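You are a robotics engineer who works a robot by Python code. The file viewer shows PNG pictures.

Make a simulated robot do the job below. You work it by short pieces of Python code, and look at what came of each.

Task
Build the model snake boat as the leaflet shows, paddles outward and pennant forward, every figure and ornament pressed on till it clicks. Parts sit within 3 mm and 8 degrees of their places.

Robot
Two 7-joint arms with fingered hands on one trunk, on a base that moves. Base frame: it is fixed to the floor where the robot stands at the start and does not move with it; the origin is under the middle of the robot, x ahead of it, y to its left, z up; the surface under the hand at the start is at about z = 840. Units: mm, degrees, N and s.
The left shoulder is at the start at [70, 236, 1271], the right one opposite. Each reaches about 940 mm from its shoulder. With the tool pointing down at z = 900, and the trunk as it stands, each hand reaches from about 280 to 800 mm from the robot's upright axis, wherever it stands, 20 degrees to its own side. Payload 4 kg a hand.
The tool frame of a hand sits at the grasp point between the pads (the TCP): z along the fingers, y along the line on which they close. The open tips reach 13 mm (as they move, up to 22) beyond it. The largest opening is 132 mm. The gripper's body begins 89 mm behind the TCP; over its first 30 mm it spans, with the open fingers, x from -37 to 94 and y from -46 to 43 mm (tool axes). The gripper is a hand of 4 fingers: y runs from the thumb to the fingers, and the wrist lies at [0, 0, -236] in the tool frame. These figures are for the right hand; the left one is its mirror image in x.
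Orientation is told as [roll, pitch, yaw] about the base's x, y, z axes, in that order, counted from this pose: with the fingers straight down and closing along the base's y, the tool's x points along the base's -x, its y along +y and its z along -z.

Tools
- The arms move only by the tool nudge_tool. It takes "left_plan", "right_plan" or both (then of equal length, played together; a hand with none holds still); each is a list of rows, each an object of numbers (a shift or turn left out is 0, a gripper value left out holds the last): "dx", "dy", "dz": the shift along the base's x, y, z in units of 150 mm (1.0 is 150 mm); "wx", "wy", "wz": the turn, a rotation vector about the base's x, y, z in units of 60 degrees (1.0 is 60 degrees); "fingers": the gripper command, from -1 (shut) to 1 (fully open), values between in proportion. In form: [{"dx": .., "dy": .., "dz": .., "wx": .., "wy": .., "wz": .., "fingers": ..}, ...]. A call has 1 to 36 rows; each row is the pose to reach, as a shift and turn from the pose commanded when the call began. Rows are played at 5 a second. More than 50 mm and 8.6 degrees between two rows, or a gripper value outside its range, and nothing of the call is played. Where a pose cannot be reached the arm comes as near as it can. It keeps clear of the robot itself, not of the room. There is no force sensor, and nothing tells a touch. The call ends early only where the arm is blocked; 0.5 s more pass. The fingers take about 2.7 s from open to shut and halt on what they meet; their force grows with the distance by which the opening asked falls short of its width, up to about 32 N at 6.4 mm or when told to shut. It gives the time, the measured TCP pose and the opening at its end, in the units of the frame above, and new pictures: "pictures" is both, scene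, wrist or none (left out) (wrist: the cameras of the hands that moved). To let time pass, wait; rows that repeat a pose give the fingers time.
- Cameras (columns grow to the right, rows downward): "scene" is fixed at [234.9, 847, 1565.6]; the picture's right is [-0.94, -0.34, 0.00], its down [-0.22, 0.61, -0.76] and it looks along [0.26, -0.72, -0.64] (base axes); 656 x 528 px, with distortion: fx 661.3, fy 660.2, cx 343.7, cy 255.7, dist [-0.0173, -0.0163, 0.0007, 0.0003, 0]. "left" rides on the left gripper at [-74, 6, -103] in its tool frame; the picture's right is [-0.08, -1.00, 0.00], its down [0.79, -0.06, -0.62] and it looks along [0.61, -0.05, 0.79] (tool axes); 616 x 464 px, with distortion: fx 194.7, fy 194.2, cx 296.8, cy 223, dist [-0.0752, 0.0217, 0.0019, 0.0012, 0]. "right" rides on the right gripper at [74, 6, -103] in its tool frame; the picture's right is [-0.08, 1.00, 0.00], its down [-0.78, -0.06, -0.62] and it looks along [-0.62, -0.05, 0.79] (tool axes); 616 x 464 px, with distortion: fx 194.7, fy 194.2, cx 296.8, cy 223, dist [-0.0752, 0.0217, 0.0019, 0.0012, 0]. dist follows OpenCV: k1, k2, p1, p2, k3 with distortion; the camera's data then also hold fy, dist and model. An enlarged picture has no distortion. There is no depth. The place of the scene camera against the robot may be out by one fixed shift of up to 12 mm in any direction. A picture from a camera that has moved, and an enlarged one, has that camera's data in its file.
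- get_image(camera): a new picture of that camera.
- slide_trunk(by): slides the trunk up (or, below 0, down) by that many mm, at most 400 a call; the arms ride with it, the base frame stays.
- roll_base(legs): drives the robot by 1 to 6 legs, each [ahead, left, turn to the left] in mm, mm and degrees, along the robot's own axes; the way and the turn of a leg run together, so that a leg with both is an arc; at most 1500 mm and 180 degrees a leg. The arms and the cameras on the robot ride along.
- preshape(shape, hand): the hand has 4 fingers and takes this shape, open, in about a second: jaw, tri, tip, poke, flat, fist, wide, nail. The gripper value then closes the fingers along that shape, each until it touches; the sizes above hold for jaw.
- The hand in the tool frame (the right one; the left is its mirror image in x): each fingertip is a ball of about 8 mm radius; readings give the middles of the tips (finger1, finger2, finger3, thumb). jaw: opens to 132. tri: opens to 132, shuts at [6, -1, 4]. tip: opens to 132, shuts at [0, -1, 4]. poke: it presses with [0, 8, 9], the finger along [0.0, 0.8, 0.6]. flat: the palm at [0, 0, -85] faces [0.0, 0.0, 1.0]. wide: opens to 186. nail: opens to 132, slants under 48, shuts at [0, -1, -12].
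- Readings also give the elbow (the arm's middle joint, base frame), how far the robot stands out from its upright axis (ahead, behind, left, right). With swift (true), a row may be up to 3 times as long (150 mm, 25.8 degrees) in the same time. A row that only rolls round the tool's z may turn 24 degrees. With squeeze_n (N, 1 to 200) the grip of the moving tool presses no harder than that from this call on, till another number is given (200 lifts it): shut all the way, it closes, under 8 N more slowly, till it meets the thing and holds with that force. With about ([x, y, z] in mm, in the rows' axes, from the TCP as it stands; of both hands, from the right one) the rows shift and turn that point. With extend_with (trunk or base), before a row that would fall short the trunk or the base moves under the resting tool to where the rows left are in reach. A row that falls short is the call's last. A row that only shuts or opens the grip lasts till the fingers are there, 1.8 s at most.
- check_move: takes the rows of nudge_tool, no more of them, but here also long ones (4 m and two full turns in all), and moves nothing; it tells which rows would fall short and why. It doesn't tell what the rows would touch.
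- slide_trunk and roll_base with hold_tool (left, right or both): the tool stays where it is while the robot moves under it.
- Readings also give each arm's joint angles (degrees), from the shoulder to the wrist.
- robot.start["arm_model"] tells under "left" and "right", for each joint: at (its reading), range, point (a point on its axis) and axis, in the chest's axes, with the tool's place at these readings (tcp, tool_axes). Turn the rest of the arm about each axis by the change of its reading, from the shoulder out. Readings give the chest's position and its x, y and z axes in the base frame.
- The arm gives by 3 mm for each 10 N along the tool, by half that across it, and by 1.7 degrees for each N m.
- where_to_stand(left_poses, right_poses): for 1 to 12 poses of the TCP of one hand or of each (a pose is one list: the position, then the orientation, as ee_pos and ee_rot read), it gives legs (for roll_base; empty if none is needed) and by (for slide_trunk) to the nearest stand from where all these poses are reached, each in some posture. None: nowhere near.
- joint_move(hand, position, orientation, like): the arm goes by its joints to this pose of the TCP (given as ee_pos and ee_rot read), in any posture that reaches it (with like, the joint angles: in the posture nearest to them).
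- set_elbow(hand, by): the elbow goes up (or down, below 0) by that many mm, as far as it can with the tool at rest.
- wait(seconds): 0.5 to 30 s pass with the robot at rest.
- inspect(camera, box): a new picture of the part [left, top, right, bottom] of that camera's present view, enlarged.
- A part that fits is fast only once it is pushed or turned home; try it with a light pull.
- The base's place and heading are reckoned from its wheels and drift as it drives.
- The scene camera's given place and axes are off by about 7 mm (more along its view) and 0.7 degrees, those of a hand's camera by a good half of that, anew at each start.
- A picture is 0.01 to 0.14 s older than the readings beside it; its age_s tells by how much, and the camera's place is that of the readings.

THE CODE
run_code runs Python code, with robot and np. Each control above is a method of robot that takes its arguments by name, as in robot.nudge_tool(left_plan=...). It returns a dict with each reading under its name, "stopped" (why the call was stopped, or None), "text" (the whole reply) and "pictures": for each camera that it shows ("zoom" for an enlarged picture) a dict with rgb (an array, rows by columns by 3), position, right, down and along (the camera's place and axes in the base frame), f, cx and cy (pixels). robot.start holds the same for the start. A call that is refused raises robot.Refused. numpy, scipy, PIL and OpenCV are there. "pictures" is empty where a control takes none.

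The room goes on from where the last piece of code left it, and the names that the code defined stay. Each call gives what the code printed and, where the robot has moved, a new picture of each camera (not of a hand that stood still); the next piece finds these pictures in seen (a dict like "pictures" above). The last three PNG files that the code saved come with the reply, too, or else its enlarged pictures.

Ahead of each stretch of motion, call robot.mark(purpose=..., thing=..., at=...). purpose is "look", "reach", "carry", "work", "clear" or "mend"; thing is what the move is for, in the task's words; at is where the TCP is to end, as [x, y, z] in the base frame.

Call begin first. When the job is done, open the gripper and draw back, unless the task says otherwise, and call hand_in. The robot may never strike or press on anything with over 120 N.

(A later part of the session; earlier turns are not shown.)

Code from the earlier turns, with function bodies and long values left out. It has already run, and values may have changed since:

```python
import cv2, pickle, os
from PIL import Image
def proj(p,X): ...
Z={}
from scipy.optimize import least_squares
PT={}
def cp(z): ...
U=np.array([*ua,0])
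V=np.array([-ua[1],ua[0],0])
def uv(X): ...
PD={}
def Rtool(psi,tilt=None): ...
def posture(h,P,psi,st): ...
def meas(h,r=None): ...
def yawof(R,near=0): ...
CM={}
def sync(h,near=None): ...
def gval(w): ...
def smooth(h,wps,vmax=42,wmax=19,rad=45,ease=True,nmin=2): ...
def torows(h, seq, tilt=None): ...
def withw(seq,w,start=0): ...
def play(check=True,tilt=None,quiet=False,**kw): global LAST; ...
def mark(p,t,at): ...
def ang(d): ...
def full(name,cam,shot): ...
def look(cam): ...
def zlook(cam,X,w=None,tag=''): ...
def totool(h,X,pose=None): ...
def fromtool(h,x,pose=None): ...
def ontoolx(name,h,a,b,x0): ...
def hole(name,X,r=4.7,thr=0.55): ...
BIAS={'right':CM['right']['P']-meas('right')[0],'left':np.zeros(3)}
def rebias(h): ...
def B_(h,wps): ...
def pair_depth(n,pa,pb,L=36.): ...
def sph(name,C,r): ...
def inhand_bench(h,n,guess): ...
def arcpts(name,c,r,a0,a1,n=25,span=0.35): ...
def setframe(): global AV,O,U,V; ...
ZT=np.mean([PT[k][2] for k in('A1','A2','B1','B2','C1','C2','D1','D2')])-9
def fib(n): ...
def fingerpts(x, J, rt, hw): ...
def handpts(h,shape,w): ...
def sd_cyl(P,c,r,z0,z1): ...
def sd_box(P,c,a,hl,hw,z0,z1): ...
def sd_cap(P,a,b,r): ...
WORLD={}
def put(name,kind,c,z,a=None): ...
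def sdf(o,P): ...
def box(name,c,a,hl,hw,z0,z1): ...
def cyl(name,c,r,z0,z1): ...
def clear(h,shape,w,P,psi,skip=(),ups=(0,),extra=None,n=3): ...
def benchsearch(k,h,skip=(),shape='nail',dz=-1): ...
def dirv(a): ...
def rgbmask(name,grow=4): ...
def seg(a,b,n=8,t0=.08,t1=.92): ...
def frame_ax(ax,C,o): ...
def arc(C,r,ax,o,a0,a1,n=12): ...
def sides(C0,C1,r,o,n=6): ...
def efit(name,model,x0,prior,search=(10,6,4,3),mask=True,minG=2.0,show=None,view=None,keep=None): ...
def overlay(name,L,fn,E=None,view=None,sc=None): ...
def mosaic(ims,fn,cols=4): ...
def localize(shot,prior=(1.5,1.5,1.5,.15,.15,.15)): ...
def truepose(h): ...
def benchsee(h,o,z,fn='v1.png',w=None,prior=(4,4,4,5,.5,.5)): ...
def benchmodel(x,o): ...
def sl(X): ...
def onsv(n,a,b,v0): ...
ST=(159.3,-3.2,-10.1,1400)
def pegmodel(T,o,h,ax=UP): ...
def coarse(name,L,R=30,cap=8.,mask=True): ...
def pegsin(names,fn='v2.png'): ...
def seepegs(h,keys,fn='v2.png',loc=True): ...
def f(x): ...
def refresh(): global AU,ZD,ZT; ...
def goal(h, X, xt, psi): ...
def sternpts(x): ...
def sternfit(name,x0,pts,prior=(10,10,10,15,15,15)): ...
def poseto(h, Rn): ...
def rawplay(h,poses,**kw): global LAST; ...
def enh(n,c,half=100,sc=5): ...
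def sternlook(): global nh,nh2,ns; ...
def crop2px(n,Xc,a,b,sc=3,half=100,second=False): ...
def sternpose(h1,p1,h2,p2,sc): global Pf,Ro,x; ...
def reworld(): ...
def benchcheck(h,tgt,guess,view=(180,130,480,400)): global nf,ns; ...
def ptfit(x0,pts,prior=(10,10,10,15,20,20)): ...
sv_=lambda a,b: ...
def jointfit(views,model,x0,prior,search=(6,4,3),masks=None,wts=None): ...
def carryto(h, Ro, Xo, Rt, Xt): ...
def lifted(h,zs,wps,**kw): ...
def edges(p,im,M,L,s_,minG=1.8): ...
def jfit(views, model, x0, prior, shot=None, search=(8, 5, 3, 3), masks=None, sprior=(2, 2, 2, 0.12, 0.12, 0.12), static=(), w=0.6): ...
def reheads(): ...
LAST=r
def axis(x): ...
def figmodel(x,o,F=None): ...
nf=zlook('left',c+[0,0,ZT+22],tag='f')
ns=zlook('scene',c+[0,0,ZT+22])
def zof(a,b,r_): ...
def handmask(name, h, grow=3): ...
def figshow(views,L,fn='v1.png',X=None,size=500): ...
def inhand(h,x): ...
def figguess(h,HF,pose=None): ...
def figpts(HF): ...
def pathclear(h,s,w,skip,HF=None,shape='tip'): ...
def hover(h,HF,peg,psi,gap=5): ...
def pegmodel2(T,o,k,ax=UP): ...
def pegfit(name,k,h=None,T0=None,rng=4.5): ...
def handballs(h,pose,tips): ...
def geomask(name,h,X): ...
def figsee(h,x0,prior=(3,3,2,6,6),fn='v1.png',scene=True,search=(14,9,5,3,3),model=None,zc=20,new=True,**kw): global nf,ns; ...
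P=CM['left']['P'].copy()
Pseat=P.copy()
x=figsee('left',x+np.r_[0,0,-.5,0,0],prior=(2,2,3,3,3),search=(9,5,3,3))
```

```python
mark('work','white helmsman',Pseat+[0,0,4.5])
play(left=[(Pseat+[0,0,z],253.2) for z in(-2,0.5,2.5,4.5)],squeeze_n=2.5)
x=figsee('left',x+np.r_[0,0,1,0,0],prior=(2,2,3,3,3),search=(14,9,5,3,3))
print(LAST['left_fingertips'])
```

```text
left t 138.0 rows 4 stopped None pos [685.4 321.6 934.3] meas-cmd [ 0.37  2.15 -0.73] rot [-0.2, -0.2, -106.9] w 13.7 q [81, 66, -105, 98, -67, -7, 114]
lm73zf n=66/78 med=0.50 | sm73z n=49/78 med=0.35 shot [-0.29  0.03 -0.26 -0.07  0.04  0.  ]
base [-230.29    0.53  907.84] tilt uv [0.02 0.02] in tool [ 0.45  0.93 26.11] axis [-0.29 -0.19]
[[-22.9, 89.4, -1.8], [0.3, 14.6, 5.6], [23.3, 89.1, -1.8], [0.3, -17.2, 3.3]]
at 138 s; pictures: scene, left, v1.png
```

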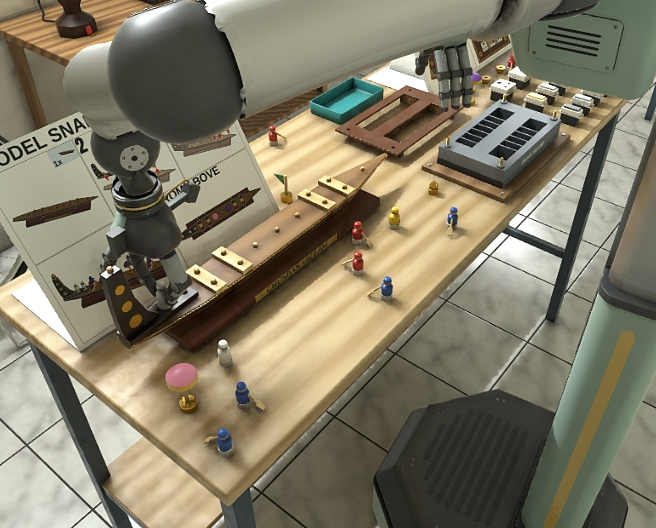

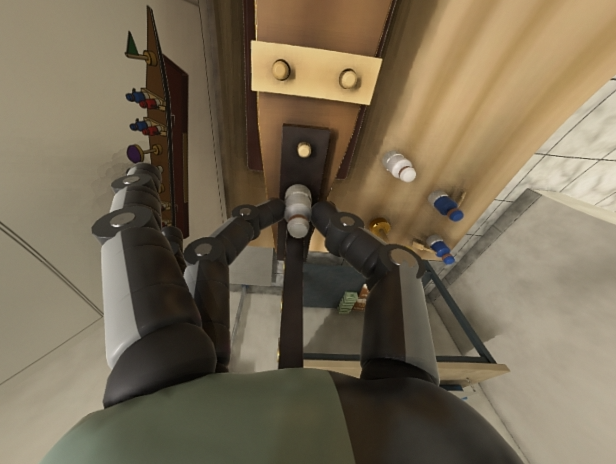

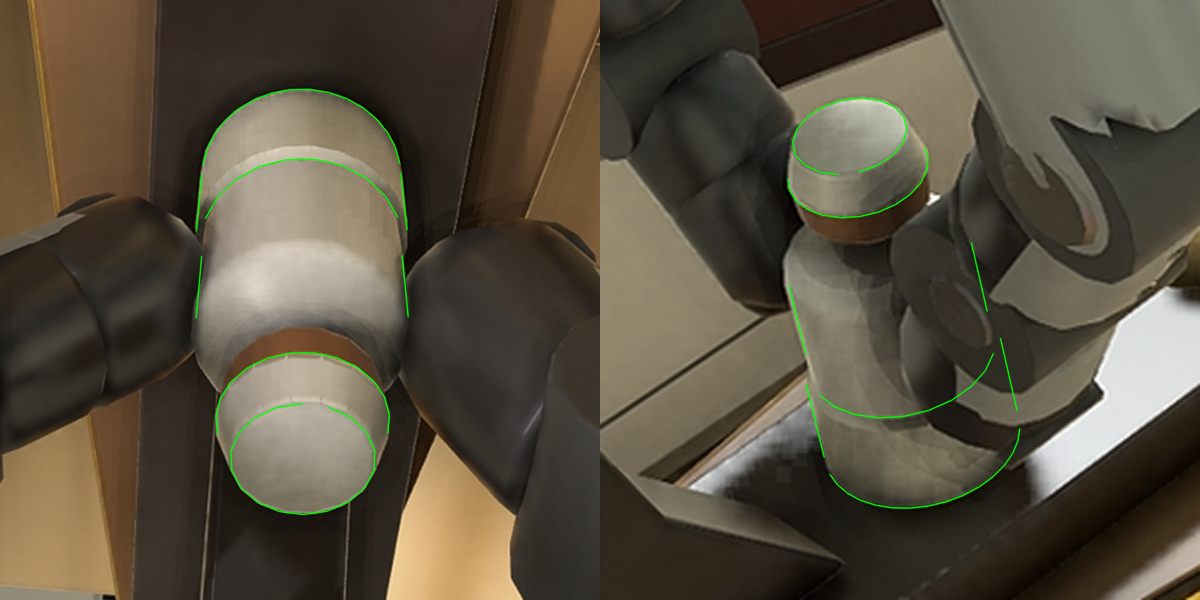

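```python
put('W2','fig',PT['P0a'],907.5); SEAT={'P0a':x.copy()}
_hp0=handpts
def handpts(h,shape,w):
    P=_hp0(h,shape,w)
    if shape in('tip','nail'):
        P=np.vstack([P]+[fingerpts(xx,[(y_,z_),(31+(y_-31)*.78,-92+(z_+92)*.78),(31+(y_-31)*.46,-92+(z_+92)*.46),(31,-92)],7.5,10) for xx in(23,-23) for y_,z_ in((78,3.5),(89,-2))])
    return P
def W3(k): return np.r_[WORLD[k]['c'],WORLD[k]['z']]
def tcpat(base,psi,hh=20): return np.array(base)+[0,0,hh]-Rtool(psi)@[0,-1,4.3]
def scan(h,k,peg,ppick,pplace,ds=range(-40,41,10),hh=20,wp=32,wr=26,skip=()):
    for d in ds:
        a=clear(h,'tip',wp,tcpat(W3(k),ppick+d,hh),ppick+d,skip=(k,)+skip,ups=(0,15,30),n=2)
        b=clear(h,'tip',wr,tcpat(PT[peg]-[0,0,7+2],pplace+d,hh),pplace+d,skip=(k,peg)+skip,ups=(0,15,30),n=2)
        print(k,peg,d,a,b)
scan('left','Bl2','P1f',177,161)
scan('left','Bl3','P1f',190,161)
scan('left','R2','P1n',162,161)
scan('left','Bl1','P4f',178,-19)
scan('left','R1','P2n',-15,161)
for k,ps in(('Bl1',178),('Bl2',177),('Bl3',190),('R2',162),('R1',-15)): print(k,posture('left',tcpat(W3(k),ps),ps,ST))
for k,ps in(('P1f',161),('P4f',-19),('P2n',161)): print(k,posture('left',tcpat(PT[k],ps),ps,ST))
```

```text
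Bl2 P1f -40 [(12.9, 'Bl1'), (45.7, 'pink')] [(10.4, 'A'), (13.0, 'P2n')]
Bl2 P1f -30 [(5.2, 'Bl1'), (47.2, 'pink')] [(11.1, 'A'), (13.7, 'B')]
Bl2 P1f -20 [(-1.1, 'Bl1'), (44.6, 'pink')] [(10.6, 'P2n'), (11.6, 'B')]
Bl2 P1f -10 [(-6.5, 'Bl1'), (35.5, 'pink')] [(11.5, 'P2n'), (12.3, 'A')]
Bl2 P1f 0 [(-6.7, 'Bl1'), (27.1, 'pink')] [(11.2, 'stern'), (12.4, 'A')]
Bl2 P1f 10 [(2.4, 'Bl1'), (19.0, 'pink')] [(10.5, 'stern'), (12.4, 'A')]
Bl2 P1f 20 [(-3.8, 'Bl1'), (8.8, 'pink')] [(11.0, 'stern'), (12.2, 'A')]
Bl2 P1f 30 [(-8.4, 'Bl1'), (-3.2, 'pink')] [(11.5, 'A'), (11.5, 'stern')]
Bl2 P1f 40 [(-7.4, 'pink'), (-4.8, 'Bl1')] [(10.7, 'A'), (12.3, 'stern')]
Bl3 P1f -40 [(54.1, 'R1'), (72.6, 'R2')] [(10.4, 'A'), (13.0, 'P2n')]
Bl3 P1f -30 [(45.6, 'R1'), (60.2, 'R2')] [(11.1, 'A'), (13.7, 'B')]
Bl3 P1f -20 [(36.6, 'R1'), (46.6, 'R2')] [(10.6, 'P2n'), (11.6, 'B')]
Bl3 P1f -10 [(25.1, 'R1'), (33.4, 'R2')] [(11.5, 'P2n'), (12.3, 'A')]
Bl3 P1f 0 [(14.0, 'R1'), (24.0, 'R2')] [(11.2, 'stern'), (12.4, 'A')]
Bl3 P1f 10 [(3.5, 'R1'), (20.9, 'R2')] [(10.5, 'stern'), (12.4, 'A')]
Bl3 P1f 20 [(-5.6, 'R1'), (26.3, 'R2')] [(11.0, 'stern'), (12.2, 'A')]
Bl3 P1f 30 [(-8.3, 'R1'), (21.2, 'R2')] [(11.5, 'A'), (11.5, 'stern')]
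Bl3 P1f 40 [(-1.2, 'R1'), (23.1, 'R2')] [(10.7, 'A'), (12.3, 'stern')]
R2 P1n -40 [(-8.4, 'Y'), (2.6, 'hull')] [(10.8, 'A'), (13.1, 'stern')]
R2 P1n -30 [(-8.0, 'Y'), (6.9, 'hull')] [(11.6, 'A'), (11.8, 'stern')]
R2 P1n -20 [(5.0, 'Y'), (11.4, 'plinth')] [(11.0, 'stern'), (12.5, 'A')]
R2 P1n -10 [(-5.8, 'Y'), (12.1, 'plinth')] [(10.8, 'stern'), (12.8, 'A')]
R2 P1n 0 [(-8.5, 'Y'), (-0.7, 'plinth')] [(11.7, 'stern'), (12.9, 'A')]
R2 P1n 10 [(-9.7, 'plinth'), (-1.0, 'Y')] [(11.8, 'P2f'), (12.9, 'A')]
R2 P1n 20 [(-11.7, 'hull2'), (-10.5, 'plinth')] [(10.3, 'P2f'), (12.0, 'B')]
R2 P1n 30 [(-24.9, 'hull2'), (-10.8, 'hull')] [(11.9, 'A'), (13.8, 'B')]
R2 P1n 40 [(-25.0, 'hull2'), (-19.9, 'hull')] [(11.3, 'A'), (13.2, 'P2f')]
Bl1 P4f -40 [(-0.4, 'pink'), (36.0, 'Bl2')] [(9.9, 'C'), (14.8, 'leaf')]
Bl1 P4f -30 [(9.9, 'pink'), (29.5, 'Bl2')] [(10.8, 'C'), (16.1, 'D')]
Bl1 P4f -20 [(19.6, 'pink'), (24.3, 'Bl2')] [(11.6, 'C'), (16.8, 'D')]
Bl1 P4f -10 [(20.4, 'Bl2'), (27.8, 'pink')] [(11.9, 'C'), (16.7, 'D')]
Bl1 P4f 0 [(17.0, 'W1'), (18.8, 'Bl2')] [(12.1, 'C'), (15.2, 'D')]
Bl1 P4f 10 [(5.5, 'W1'), (18.7, 'Bl2')] [(11.3, 'P3n'), (12.0, 'C')]
Bl1 P4f 20 [(-4.0, 'W1'), (18.9, 'Bl2')] [(10.1, 'P3n'), (11.0, 'D')]
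Bl1 P4f 30 [(-8.1, 'W1'), (19.9, 'Bl2')] [(11.1, 'C'), (12.9, 'D')]
Bl1 P4f 40 [(-2.5, 'W1'), (16.7, 'plinth')] [(10.3, 'C'), (12.8, 'P3n')]
R1 P2n -40 [(0.8, 'plinth'), (5.3, 'hull')] [(10.4, 'B'), (17.9, 'P2f')]
R1 P2n -30 [(10.3, 'plinth'), (18.3, 'hull')] [(11.2, 'B'), (18.9, 'hull')]
R1 P2n -20 [(23.4, 'plinth'), (33.1, 'hull')] [(12.1, 'B'), (18.9, 'hull')]
R1 P2n -10 [(32.1, 'R2'), (39.4, 'plinth')] [(12.4, 'B'), (18.9, 'hull')]
R1 P2n 0 [(30.5, 'R2'), (34.9, 'Bl3')] [(12.5, 'B'), (18.9, 'hull')]
R1 P2n 10 [(25.7, 'R2'), (27.6, 'Bl3')] [(12.5, 'B'), (18.9, 'hull')]
R1 P2n 20 [(19.4, 'Bl3'), (22.7, 'R2')] [(12.3, 'B'), (18.9, 'hull')]
R1 P2n 30 [(8.2, 'Bl3'), (23.8, 'R2')] [(11.6, 'B'), (18.9, 'hull')]
R1 P2n 40 [(-1.7, 'Bl3'), (23.3, 'R2')] [(10.9, 'B'), (18.7, 'P2f')]
Bl1 (array([  70.44,   84.04, -115.78,  111.84,  -47.61,  -17.13,   29.68]), np.float64(31.21591188606186))
Bl2 (array([  70.38,   90.87, -116.79,  105.98,  -44.83,  -11.14,   17.46]), np.float64(30.20925706705603))
Bl3 (array([  67.41,   39.49, -122.79,  130.79,  -62.1 ,  -43.07,  105.52]), np.float64(13.20909134843771))
R2 (array([  76.32,   19.64, -120.29,  112.83,  -61.75,  -24.79,   82.42]), np.float64(22.24926475601569))
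R1 (array([  73.12,   33.56, -120.91,  122.4 ,  -61.43,  -32.61, -100.63]), np.float64(21.597615263921526))
P1f (array([  87.54,   56.14, -114.97,  102.95,  -63.95,   -7.03,   36.54]), np.float64(20.04571586306426))
P4f (array([  89.21,   11.59, -117.61,  103.48,  -63.01,   -6.82,  -98.51]), np.float64(20.989652153545165))
P2n (array([  87.53,   54.36, -116.44,  113.49,  -64.17,  -12.12,   47.74]), np.float64(19.82852478481155))
at 138 s; pictures: none, as the robot has not moved
```

```python
def crop(name,X,half,size=450,lines=None):
    p=cp(name); c=proj(p,X); hw=half*p['f']/((np.array(X)-p['position'])@p['along']); n=int(2*hw); x0,y0=int(c[0]-hw),int(c[1]-hw); sc=size/n
    big=cv2.copyMakeBorder(Z[name]['rgb'],600,600,600,600,cv2.BORDER_CONSTANT); im=cv2.resize(big[y0+600:y0+600+n,x0+600:x0+600+n],(size,size),interpolation=cv2.INTER_CUBIC)
    for a in (lines(p['position']) if callable(lines) else lines or []): cv2.polylines(im,[np.round(((np.atleast_2d(proj(p,a))-[x0,y0]+.5)*sc-.5)*16).astype(np.int32)],False,(0,255,0),1,cv2.LINE_AA,4)
    return im
def grid(ims,n,fn):
    ims=list(ims)+[np.zeros_like(ims[0])]*(-len(ims)%n); Image.fromarray(np.vstack([np.hstack(ims[i:i+n]) for i in range(0,len(ims),n)])).save(fn)
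RS={k:zlook('scene',W3(k)+[0,0,20],tag=k) for k in('Bl1','Bl2','Bl3','Bl4','R1','R2')}
RL={k:zlook('left',W3(k)+[0,0,20],tag=k) for k in('Bl1','Bl2')}
grid([crop(RS[k],W3(k)+[0,0,20],40) for k in RS],3,'v1.png')
grid([crop(RL[k],W3(k)+[0,0,20],40,600) for k in RL],2,'v2.png')
print(PD)
```

```text
{'Bl1': np.float64(178.1910396677683), 'Bl2': np.float64(-3.0926205753994824), 'Bl3': np.float64(10.171863238564661), 'R1': np.float64(-15.359105608573213), 'R2': np.float64(161.51642715953128), 'Bl4': np.float64(94.72632806108325), 'R3': np.float64(-117.53935337418015), 'R4': 110.0}
at 138 s; pictures: v1.png, v2.png
```

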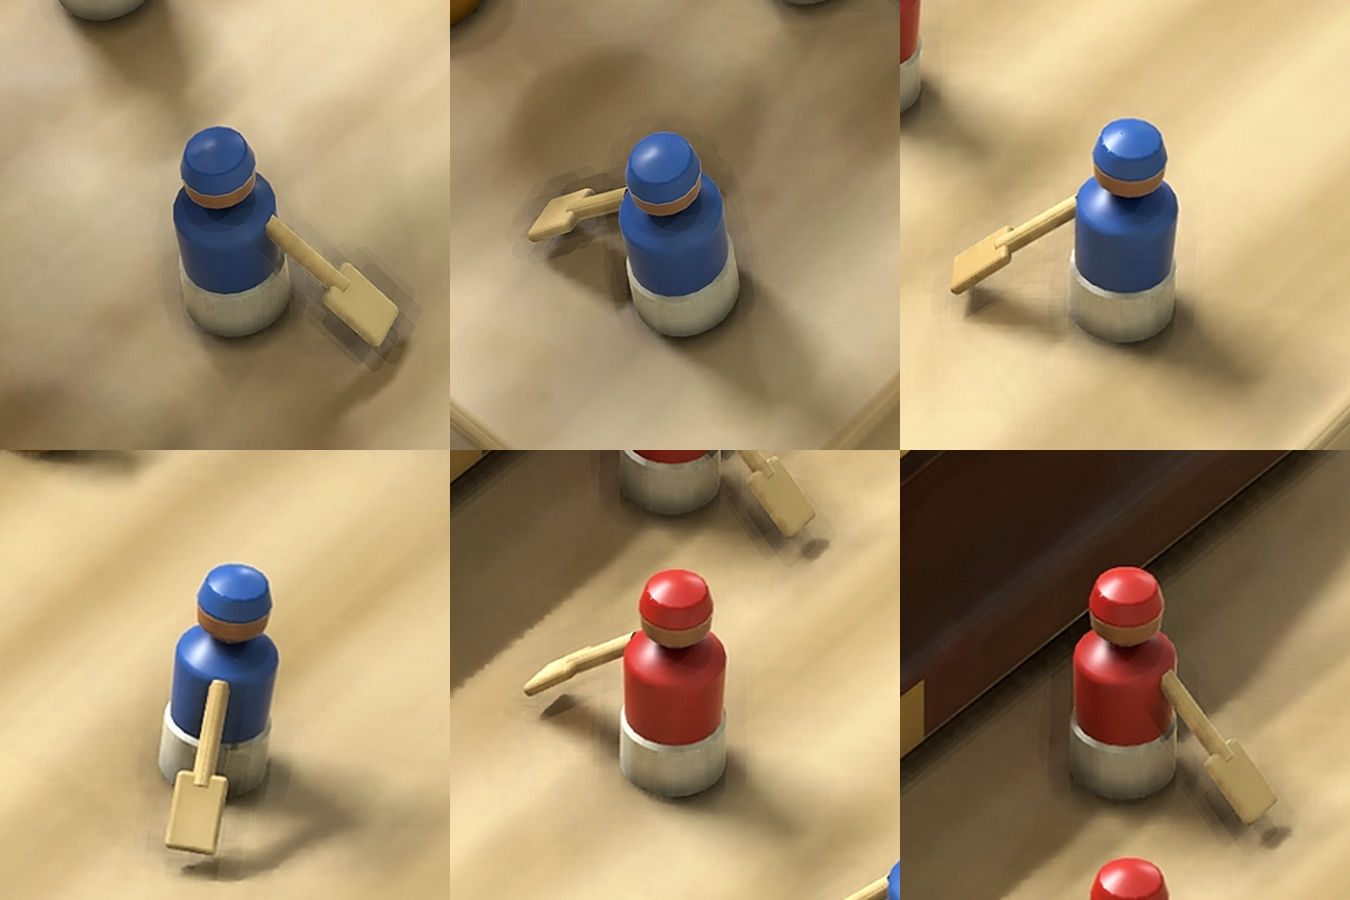

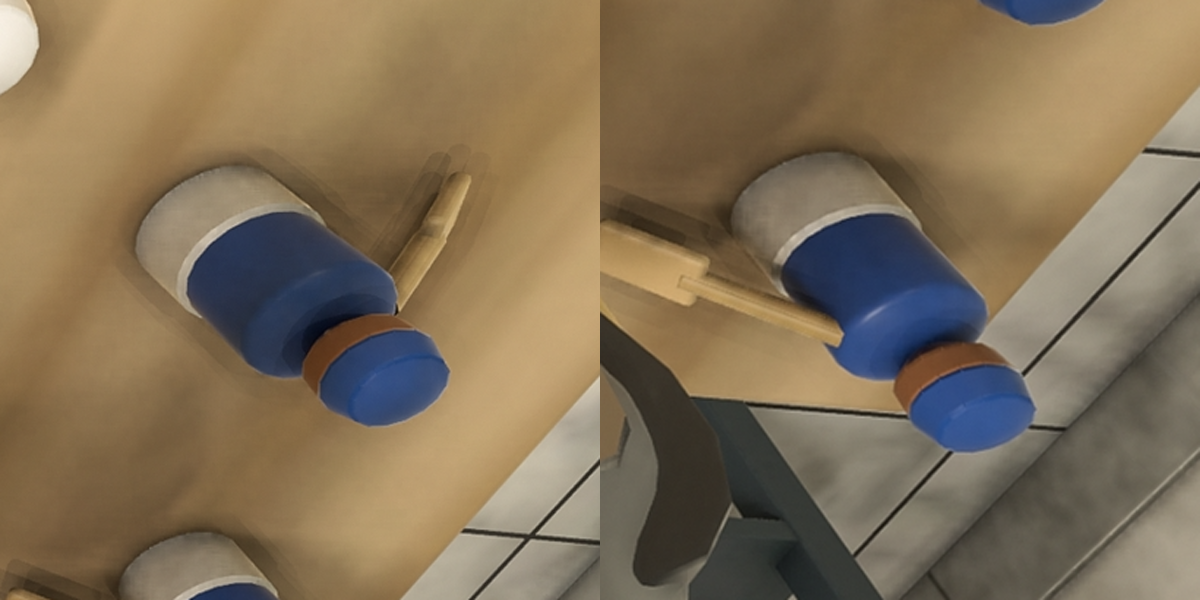

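```python
def uncrop(name,X,half,size,px):
    p=cp(name); c=proj(p,X); hw=half*p['f']/((np.array(X)-p['position'])@p['along']); n=int(2*hw); x0,y0=int(c[0]-hw),int(c[1]-hw); sc=size/n
    return (np.array(px,float)+.5)/sc-.5+[x0,y0]
FB={}
for k in RS:
    vs=[RS[k]]
    xx,info=jfit(vs,figmodel,np.r_[WORLD[k]['c'],ZT,0,0],np.array([5,5,.05,.05,.05]),search=(20,14,9,5,3,3),masks={v:np.zeros(Z[v]['rgb'].shape[:2],bool) for v in vs}); FB[k]=xx[:3]; print(k,uv(xx[:3]),xx[:2]-WORLD[k]['c'],info[:40])
# corners: inner(+side), inner(-side), outer(-side), outer(+side), shaft start; +side = left of the paddle's direction
PXS={'Bl1':[(324,293),(349,263),(399,312),(378,347),(272,222)],'Bl4':[(177,320),(227,325),(216,404),(164,399),(220,232)],'R2':[(305,312),(337,287),(379,350),(350,375),(267,226)],'Bl3':[(105,226),(111,257),(55,295),(54,260),(177,205)]}
def padpts(B,a,q,ax=np.array([0,0,1.])):
    e=dirv(a); e=e-ax*(e@ax); e/=np.linalg.norm(e); f=np.cross(ax,e); r0,z0,r1,z1,r2,z2,w=q
    return np.array([B+e*r1+ax*z1-f*w,B+e*r1+ax*z1+f*w,B+e*r2+ax*z2+f*w,B+e*r2+ax*z2-f*w,B+e*r0+ax*z0])
ks=list(PXS)
def f(y): return np.concatenate([(proj(cp(RS[k]),padpts(FB[k],y[7+i],y[:7]))-uncrop(RS[k],W3(k)+[0,0,20],40,450,PXS[k])).ravel() for i,k in enumerate(ks)])
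s=least_squares(f,np.r_[8,26,21,15,30,6,4.5,[PD[k] for k in ks]]); print(s.x,np.abs(s.fun).mean(),np.abs(s.fun).max()); PAD=s.x[:7]
```

```text
Bl1 [-251.04 -165.85  841.34] [ 0.2  -0.37] sm73zBl1 n=76/78 med=0.61 shot [0. 0. 0.
Bl2 [-316.03 -199.48  841.34] [0.51 0.22] sm73zBl2 n=78/78 med=0.48 shot [0. 0. 0.
Bl3 [  33.88 -196.76  841.34] [ 0.25 -0.55] sm73zBl3 n=75/78 med=0.47 shot [0. 0. 0.
Bl4 [ 252.91 -182.8   841.34] [0.42 0.07] sm73zBl4 n=75/78 med=0.40 shot [0. 0. 0.
R1 [  52.73 -125.77  841.34] [0.35 0.16] sm73zR1 n=77/78 med=0.47 shot [0. 0. 0. 
R2 [115.19 -77.45 841.34] [0.37 0.2 ] sm73zR2 n=77/78 med=0.42 shot [0. 0. 0. 
[  9.    24.58  20.88  13.9   30.32   3.75   4.25 179.23  94.42 163.83  14.26] 1.1154160134508324 3.946101599811527
at 138 s; pictures: none, as the robot has not moved
```

```python
for i,k in enumerate(ks): PD[k]=s.x[7+i]
def occl(P,o,x):
    # is the sight line from o to each point blocked by the figure's body?
    t=np.linspace(.02,1,40)[None,:,None]; d=(o-P); d=d/np.linalg.norm(d,axis=1)[:,None]; Q=P[:,None]+d[:,None]*t*70-x[:3]; ax=axis(x); z=Q@ax; r=np.linalg.norm(Q-z[...,None]*ax,axis=2)
    return (((r<9.8)&(z>0)&(z<29.5))|((r<7.2)&(z>0)&(z<43))).any(1)
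def padlines(x,a,o):
    p=padpts(x[:3],a,PAD,axis(x)); mid=(p[0]+p[1])/2; return sides(p[4],mid,1.45,o,9)+[seg(p[1],p[2],8),seg(p[2],p[3],6),seg(p[3],p[0],8)]
def padscan(views,x,a0,rng=14,h=None,st=.5):
    A=np.arange(a0-rng,a0+rng+.01,st); out=[]
    for v in views:
        p=cp(v); im=cv2.GaussianBlur(Z[v]['rgb'].astype(np.float32),(0,0),1.3); M=geomask(v,h,x[:3]+[0,0,5]) if h else np.zeros(im.shape[:2],bool); sc=[]; nn=[]
        for a in A:
            L=padlines(x,a,p['position']); q=[proj(p,l) for l in L]; tg=np.vstack([np.gradient(c,axis=0) for c in q]); q=np.vstack(q); nr=np.c_[-tg[:,1],tg[:,0]]; nr/=np.linalg.norm(nr,axis=1)[:,None]
            ok=~occl(np.vstack(L),p['position'],x)&(q>3).all(1)&(q[:,0]<im.shape[1]-4)&(q[:,1]<im.shape[0]-4); ok[ok]&=~M[q[ok,1].astype(int),q[ok,0].astype(int)]
            G=np.stack([q+nr*1.5,q-nr*1.5],1).astype(np.float32); vv=cv2.remap(im,G[...,0],G[...,1],cv2.INTER_LINEAR,borderMode=cv2.BORDER_REPLICATE); g=np.sqrt(np.linalg.norm(vv[:,0]-vv[:,1],axis=1))
            sc.append(g[ok].mean() if ok.sum()>5 else 0); nn.append(ok.sum())
        sc=np.convolve(np.pad(sc,2,'edge'),[1,2,3,2,1],'valid')/9; j=int(np.argmax(sc)); out.append(A[j]); print('paddle',v,'%.1f score %.1f (median %.1f) n=%d'%(A[j],sc[j],np.median(sc),nn[j]))
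    return out
for k in RS: 
    a=padscan([RS[k]],np.r_[FB[k],0,0],PD[k])[0]
    if k in('R1','Bl2'): PD[k]=a
    put(k,'fig',FB[k],ZT,PD[k])
grid([crop(RS[k],W3(k)+[0,0,20],40,lines=lambda o:padlines(np.r_[FB[k],0,0],PD[k],o)) for k in RS],3,'v1.png')
ps=PD['Bl2']+180-35; G=tcpat(W3('Bl2'),ps); P0=CM['left']['P']
wps=[(P0+[0,0,62],253.2),(P0+[0,0,62]-V*70,228),(G+[0,0,115]+BIAS['left'],ps+14),(G+[0,0,35]+BIAS['left'],ps)]
s1=[(P0,253.2),(P0,253.2)]+smooth('left',wps,wmax=8.3,rad=35); print(len(s1),ps); pathclear('left',s1,34,('P0a',))
```

```text
paddle sm73zBl1 179.7 score 5.7 (median 3.2) n=40
paddle sm73zBl2 -4.6 score 6.9 (median 4.1) n=35
paddle sm73zBl3 11.8 score 6.7 (median 5.1) n=39
paddle sm73zBl4 93.4 score 8.4 (median 4.5) n=40
paddle sm73zR1 -16.9 score 8.0 (median 6.3) n=35
paddle sm73zR2 162.3 score 5.3 (median 3.6) n=40
19 140.40737942460052
clearance [(7.8, 'W2'), (7.8, 'W2'), (10.8, 'W2'), (25.5, 'W2'), (31.1, 'stern'), (34.7, 'stern'), (33.9, 'W2'), (33.0, 'W2'), (36.9, 'W2'), (47.8, 'W2'), (62.9, 'W2'), (65.3, 'pink'), (67.9, 'pink'), (71.5, 'pink'), (75.4, 'pink'), (73.7, 'Bl2'), (46.5, 'Bl2'), (21.7, 'Bl2'), (12.6, 'Bl2')]
at 138 s; pictures: v1.png
```

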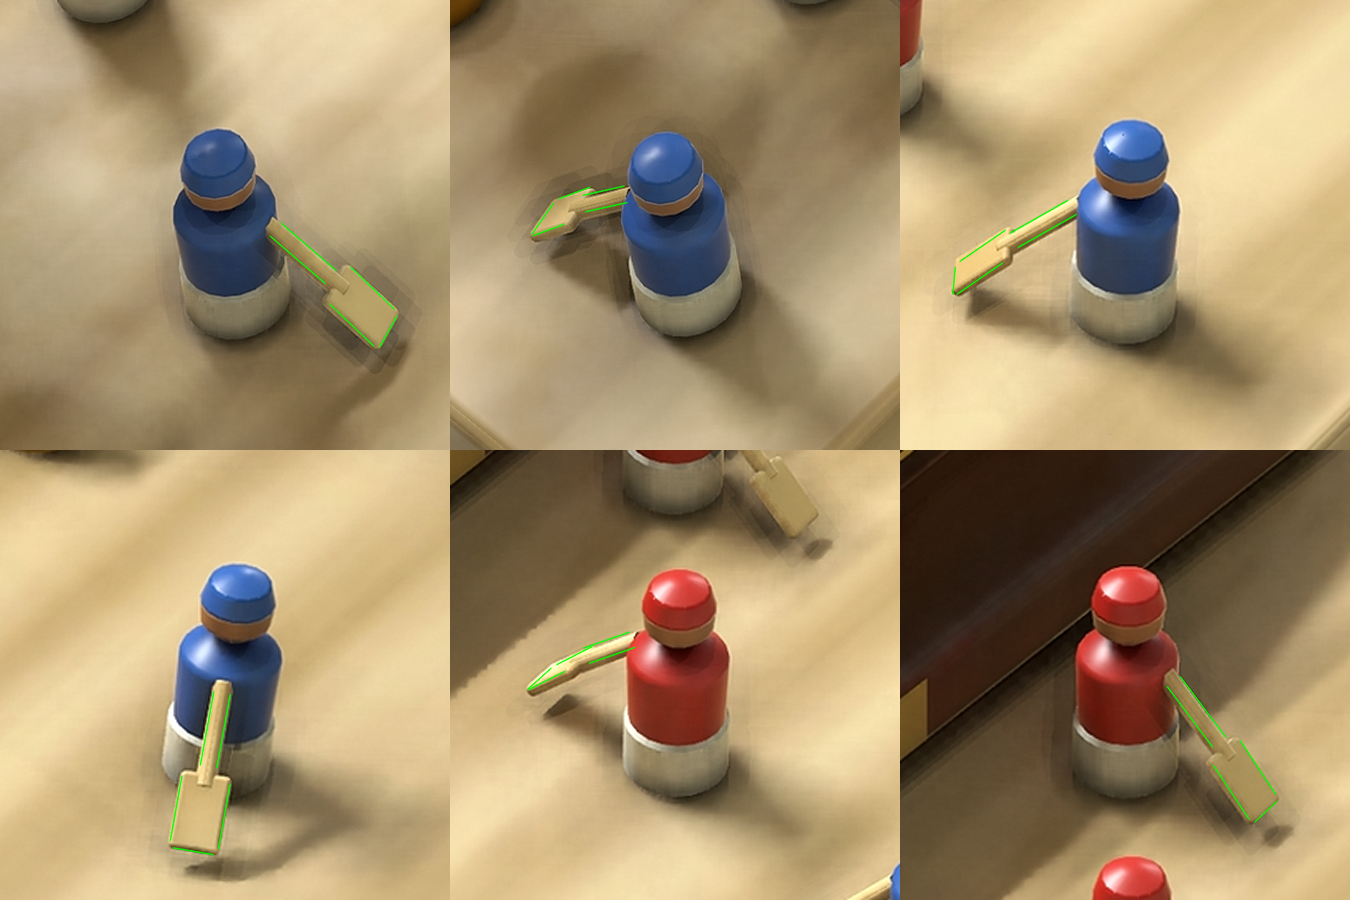

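```python
mark('clear','white helmsman',P0+[0,0,30])
play(left=[(P0,253.2,32),(P0+[0,0,1],253.2,32)],squeeze_n=200,quiet=True)
mark('reach','blue rower',G)
play(left=smooth('left',wps,wmax=8.3,rad=35))
print(LAST['left_fingertips'])
xb=figsee('left',np.r_[W3('Bl2'),0,0],prior=(1.5,1.5,.2,.1,.1))
```

```text
left t 144.5 rows 17 stopped None pos [524.5 466.2 901.7] meas-cmd [1.59 0.51 0.26] rot [0.1, 0.0, 140.3] w 31.8 q [75, 96, -113, 110, -54, -11, -19]
[[-22.7, 102.7, -12.0], [-0.1, 23.7, 5.5], [22.5, 101.9, -12.2], [-0.1, -25.3, 3.9]]
lm75zf n=77/78 med=0.55 | sm75z n=77/78 med=0.44 shot [-1.84 -0.59  1.26  0.02 -0.01 -0.  ]
base [-316.06 -199.58  841.34] tilt uv [0.03 0.32] in tool [ 0.11 -2.47 61.6 ] axis [ 0.3  -0.01]
at 145 s; pictures: scene, left, v1.png
```

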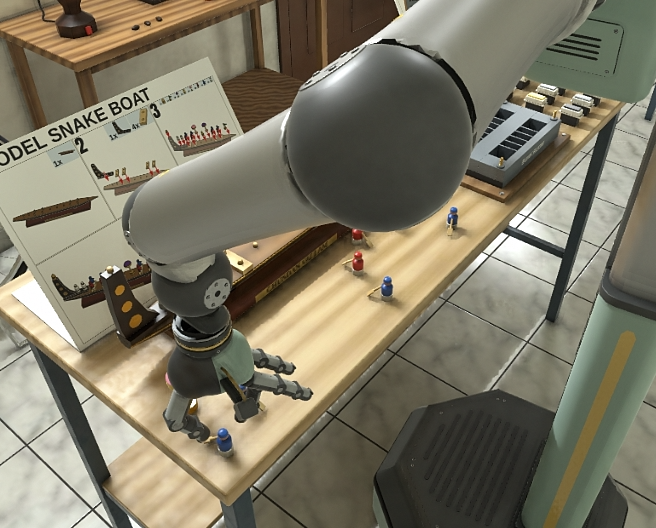

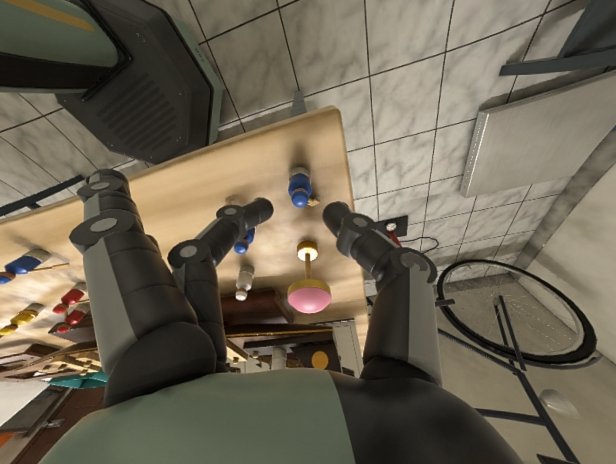

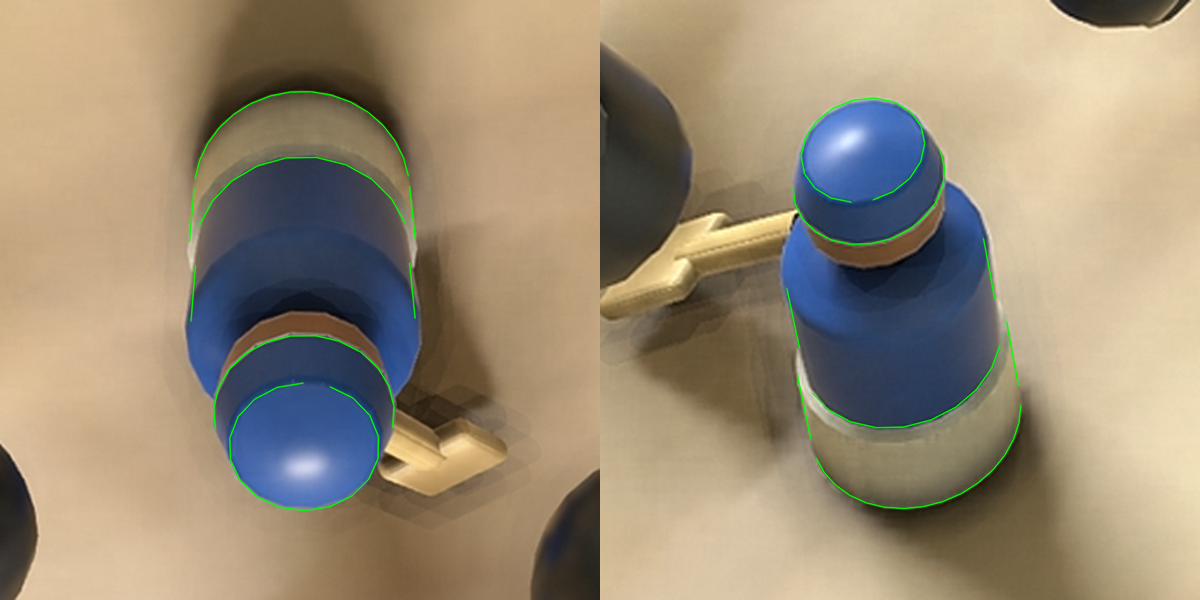

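```python
from scipy.spatial import ConvexHull
PADT=2.2
def padlines(x,a,o,q=None,t=None):
    q=PAD if q is None else q; t=PADT if t is None else t
    p=padpts(x[:3],a,q,axis(x)); n=np.cross(p[3]-p[0],p[1]-p[0]); n/=np.linalg.norm(n); n*=np.sign(n[2]); mid=(p[0]+p[1])/2-n*t/2
    L=sides(p[4],mid,1.45,o,9); c=p[:4].mean(0)-n*t/2; top=(o-c)@n>0
    for i,j,m in((1,2,8),(2,3,6),(3,0,8)):
        out=(p[i]+p[j])/2-p[:4].mean(0); vis=(o-(p[i]+p[j])/2)@out>0
        d=-n*t if vis==top else 0*n
        L.append(seg(p[i]+d,p[j]+d,m,.15,.85))
    return L
DATA=[(RS[k],np.r_[FB[k],0,0],k,None) for k in RS]+[(nf,xb,'Bl2','left')]
kk=list(RS); y=np.r_[PAD,PADT,[PD[k] for k in kk]]; y0=y.copy()
for S_ in(6,4,3,2):
    D=[]
    for v,xx,k,h in DATA:
        p=cp(v); L=padlines(xx,y[8+kk.index(k)],p['position'],y[:7],y[7]); im=cv2.GaussianBlur(Z[v]['rgb'].astype(np.float32),(0,0),0.9)
        E,nr,ok=edges(p,im,np.zeros(im.shape[:2],bool),L,S_); ok&=~occl(np.vstack(L),p['position'],xx); D.append((p,xx,k,E,nr,ok))
    def f(y): return np.r_[np.concatenate([((proj(p,np.vstack(padlines(xx,y[8+kk.index(k)],p['position'],y[:7],y[7])))-E)*nr).sum(1)[ok] for p,xx,k,E,nr,ok in D]),(y-y0)/np.r_[[.7]*8,[5]*6]]
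    s=least_squares(f,y,loss='cauchy',f_scale=1); y=s.x
print(y,np.median(abs(s.fun))); PAD=y[:7]; PADT=y[7]
for i,k in enumerate(kk): PD[k]=y[8+i]; WORLD[k]['a']=PD[k]
for v,xx,k,h in DATA: padscan([v],xx,PD[k])
grid([crop(v,xx[:3]+[0,0,20],40,400,lines=lambda o:padlines(xx,PD[k],o)) for v,xx,k,h in DATA],4,'v1.png')
```

```text
[  8.72  23.04  20.9   13.66  30.62   4.17   4.07   2.23 179.84  -4.87  11.73  93.28 -18.81 164.45] 0.36780571092285913
paddle sm73zBl1 179.8 score 5.9 (median 3.3) n=39
paddle sm73zBl2 -4.9 score 6.7 (median 4.3) n=34
paddle sm73zBl3 12.2 score 7.1 (median 5.2) n=39
paddle sm73zBl4 92.8 score 8.6 (median 4.4) n=40
paddle sm73zR1 -19.3 score 8.2 (median 7.4) n=35
paddle sm73zR2 164.9 score 5.3 (median 3.6) n=39
paddle lm75zf -4.9 score 5.5 (median 4.3) n=21
at 145 s; pictures: v1.png
```

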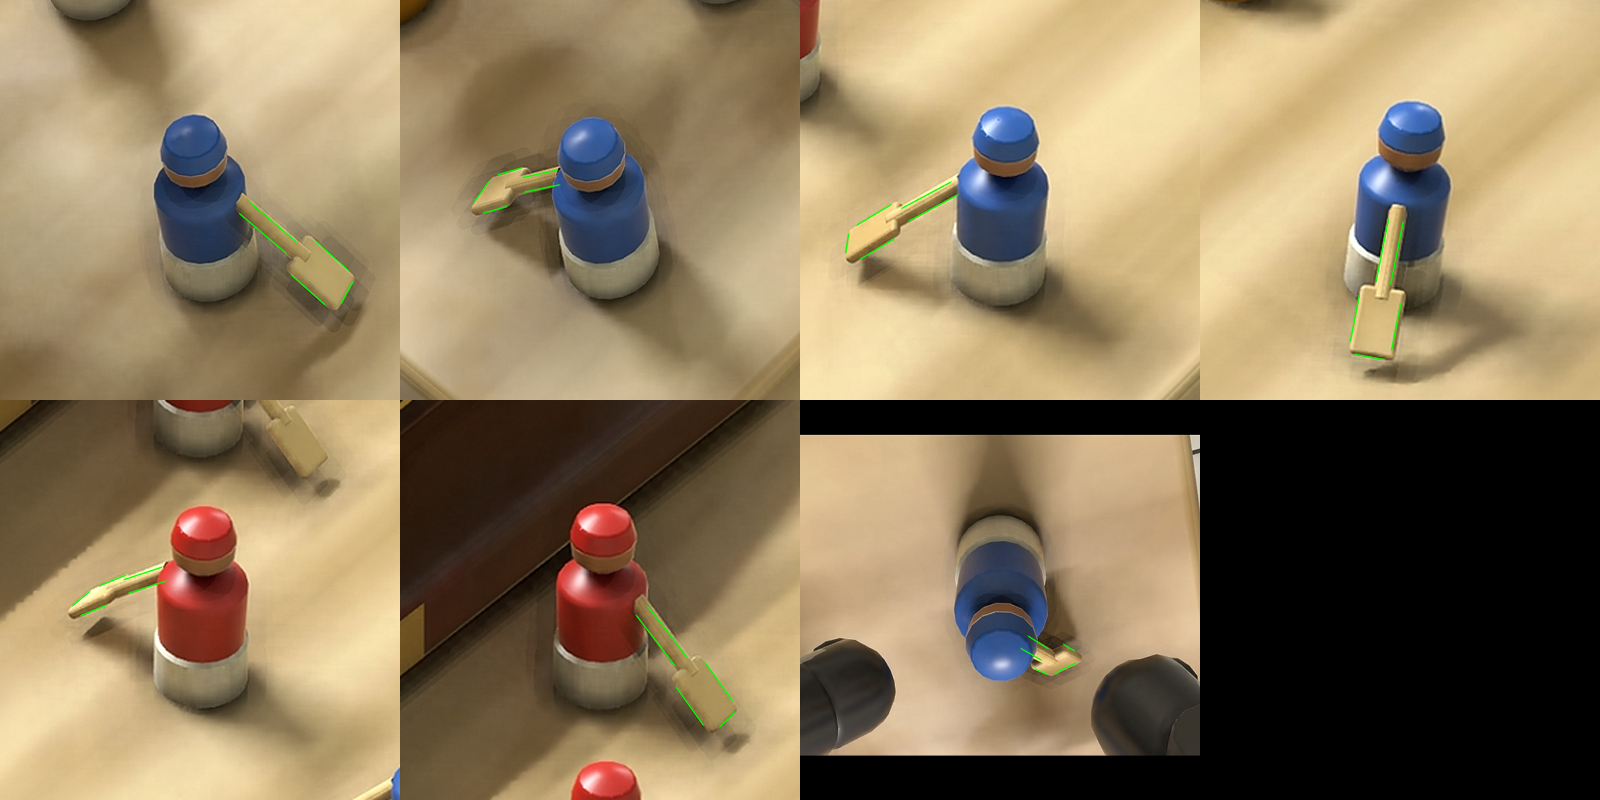

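```python
def CAMT(h): return np.array([-74. if h=='left' else 74.,6,-103])
def aim(h,x,psi,hh=20,yt=-1,wfit=.35):
    P,R=truepose(h); p=totool(h,x[:3],(P,R)); zr=p[2]+(0.6*meas(h)[0][2]+0.4*(CM[h]['P'][2]-BIAS[h][2]*.5)-P[2]); zt=wfit*p[2]+(1-wfit)*zr
    c=CAMT(h); p2=c+(p-c)*(zt-c[2])/(p[2]-c[2]); X=fromtool(h,p2,(P,R)); print('in tool',p,'->',p2)
    return goal(h,X+[0,0,hh],[0,yt,4.3],psi)
def descend(h,T,psi,fr=(.3,.65,.9,1)):
    P=CM[h]['P']; a=CM[h]['psi']; return [(np.r_[P[:2]+(T-P)[:2]*min(1,f*2.2),P[2]+(T-P)[2]*f],a+(psi-a)*min(1,f*2.2)) for f in fr]
T,a=aim('left',xb,ps); sq=descend('left',T,a); pathclear('left',sq,32,('Bl2',))
mark('reach','blue rower',T)
play(left=sq,quiet=True)
play(left=[(T,a,0)],squeeze_n=10)
print(LAST['left_fingertips'])
x=figsee('left',xb,prior=(1.5,1.5,.3,3,3)); padscan([nf,ns],x,PD['Bl2'],h='left')
```

```text
in tool [ 0.11 -2.47 61.6 ] -> [-0.33 -2.42 60.62]
clearance [(24.1, 'Bl1'), (18.0, 'Bl1'), (11.1, 'Bl1'), (8.8, 'Bl1')]
left t 146.9 rows 1 stopped None pos [524.3 466.8 864.9] meas-cmd [ 0.8  -0.13 -0.22] rot [0.2, 0.0, 140.3] w 14.9 q [72, 92, -116, 106, -47, -11, -20]
[[-23.2, 98.1, -8.3], [0.2, 14.4, 5.1], [23.4, 98.8, -9.3], [0.7, -16.7, 3.6]]
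lm77zf n=61/78 med=0.50 | sm77z n=65/78 med=0.39 shot [-0.97 -1.05  0.56 -0.01 -0.   -0.01]
base [-316.45 -198.89  841.31] tilt uv [0.7  0.44] in tool [ 0.14 -2.6  24.15] axis [0.67 0.7 ]
paddle lm77zf -18.9 score 0.0 (median 0.0) n=0
paddle sm77z -18.9 score 0.0 (median 0.0) n=0
at 147 s; pictures: scene, left, v1.png
```

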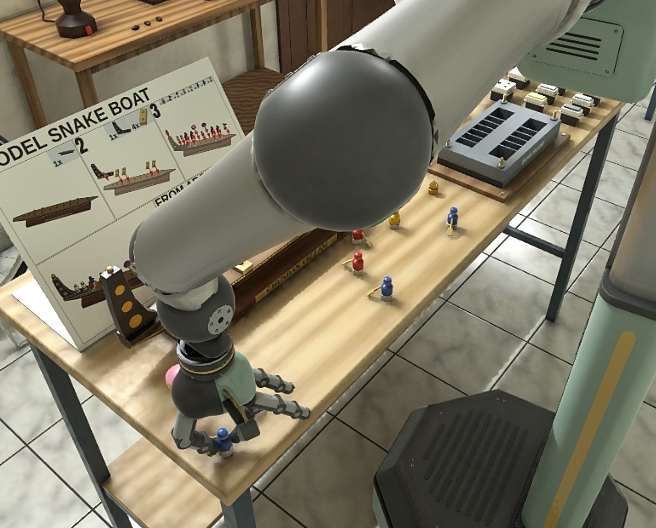

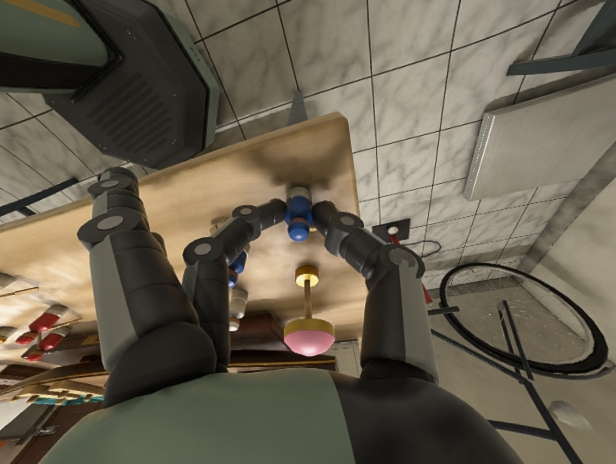

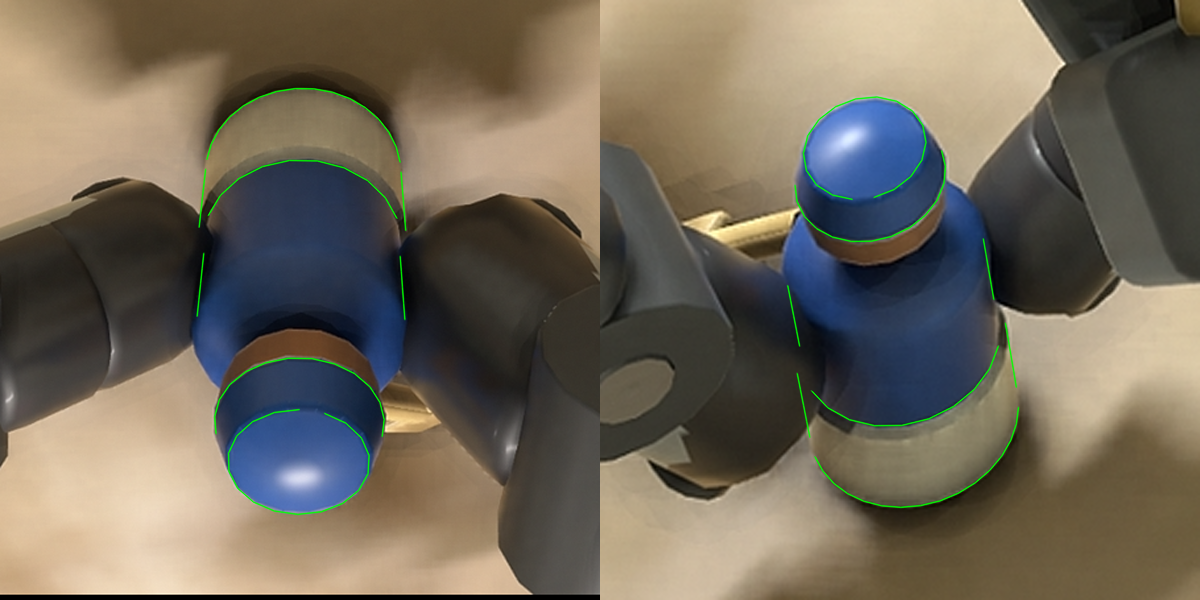

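```python
def padcheck(views,x,a,ds=(-4,0,4),fn='v2.png',half=18):
    C=x[:3]+dirv(a)*19+[0,0,14]
    grid([crop(v,C,half,420,lines=lambda o:padlines(x,a+d,o)) for v in views for d in ds],len(ds),fn)
padcheck([nf,ns],x,PD['Bl2'])
```

```text
at 147 s; pictures: v2.png
```

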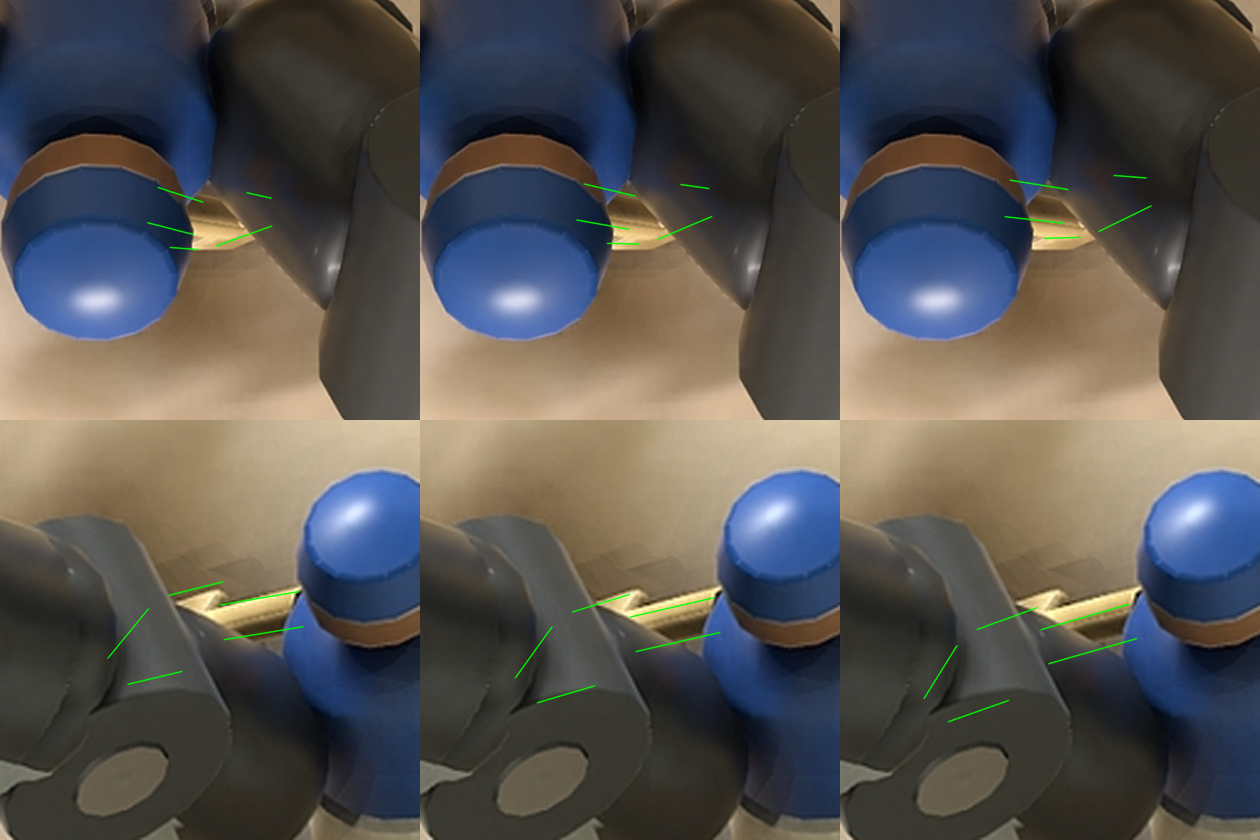

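```python
HF=inhand('left',x); HF['pd']=-6-140.3
psi=AV-HF['pd']; H=hover('left',HF,'P1f',psi,4.5)+BIAS['left']; P0=CM['left']['P']
sq=lifted('left',[4,14],[(P0+[0,0,70],CM['left']['psi']),(H+[0,0,45]-V*45,psi),(H+[0,0,25],psi),(H,psi)],wmax=8.3,rad=35); print(len(sq),psi)
c=pathclear('left',sq,18,('Bl2',),HF); assert c>3
mark('carry','blue rower',H)
play(left=sq)
seepegs('left',['P1n','P0b','P2n','P2f'],loc=True)
x=figsee('left',figguess('left',HF,truepose('left')),prior=(2,2,1.5,3,3)); print(uv(PT['P1f']))
```

```text
13 127.4452448247926
clearance [(11.3, 'Bl1'), (18.8, 'Bl1'), (27.9, 'Bl1'), (45.7, 'Bl1'), (29.1, 'pink'), (23.9, 'pink'), (40.9, 'pink'), (50.1, 'stern'), (50.2, 'W2'), (45.5, 'P1n'), (36.8, 'P1f'), (18.6, 'P1f'), (6.9, 'P1f')]
left t 150.8 rows 13 stopped None pos [676.9 244.3 943.3] meas-cmd [ 1.64  2.02 -0.57] rot [0.3, 0.1, 127.3] w 14.9 q [84, 58, -107, 104, -69, -8, 1]
P1n [-0.12  0.98] sc=0.77 n=47/52 med=0.91 inl=0.72 
P0b [0.27 0.25] sc=0.69 n=50/52 med=0.73 inl=0.82 
P2n [ 0.08 -0.34] sc=0.64 n=58/60 med=0.67 inl=0.79 
P2f [0.6  4.04] sc=0.46 n=43/60 med=0.89 inl=0.79 
localize lm78 [-0.36 -0.23  0.59 -0.08 -0.06 -0.01] res {'P1n': [-0.0, 3.6], 'P0b': [-0.0, -3.2], 'P2n': [5.5, -5.6], 'P2f': [-14.2, 9.7]}
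lm78zf n=65/78 med=0.32 | sm78z n=65/78 med=0.35 | pegs [ -5.1   7.6  -3.    0.2  -0.3  -0.5 -18.4  15.2] shot [ 0.12  0.06 -0.35 -0.01 -0.   -0.09]
base [-154.47   17.04  919.12] tilt uv [ 1.75 -0.44] in tool [-0.16 -0.35 23.84] axis [0.72 2.  ]
[-154.99   18.1   914.42]
at 151 s; pictures: scene, left, v2.png, v1.png
```

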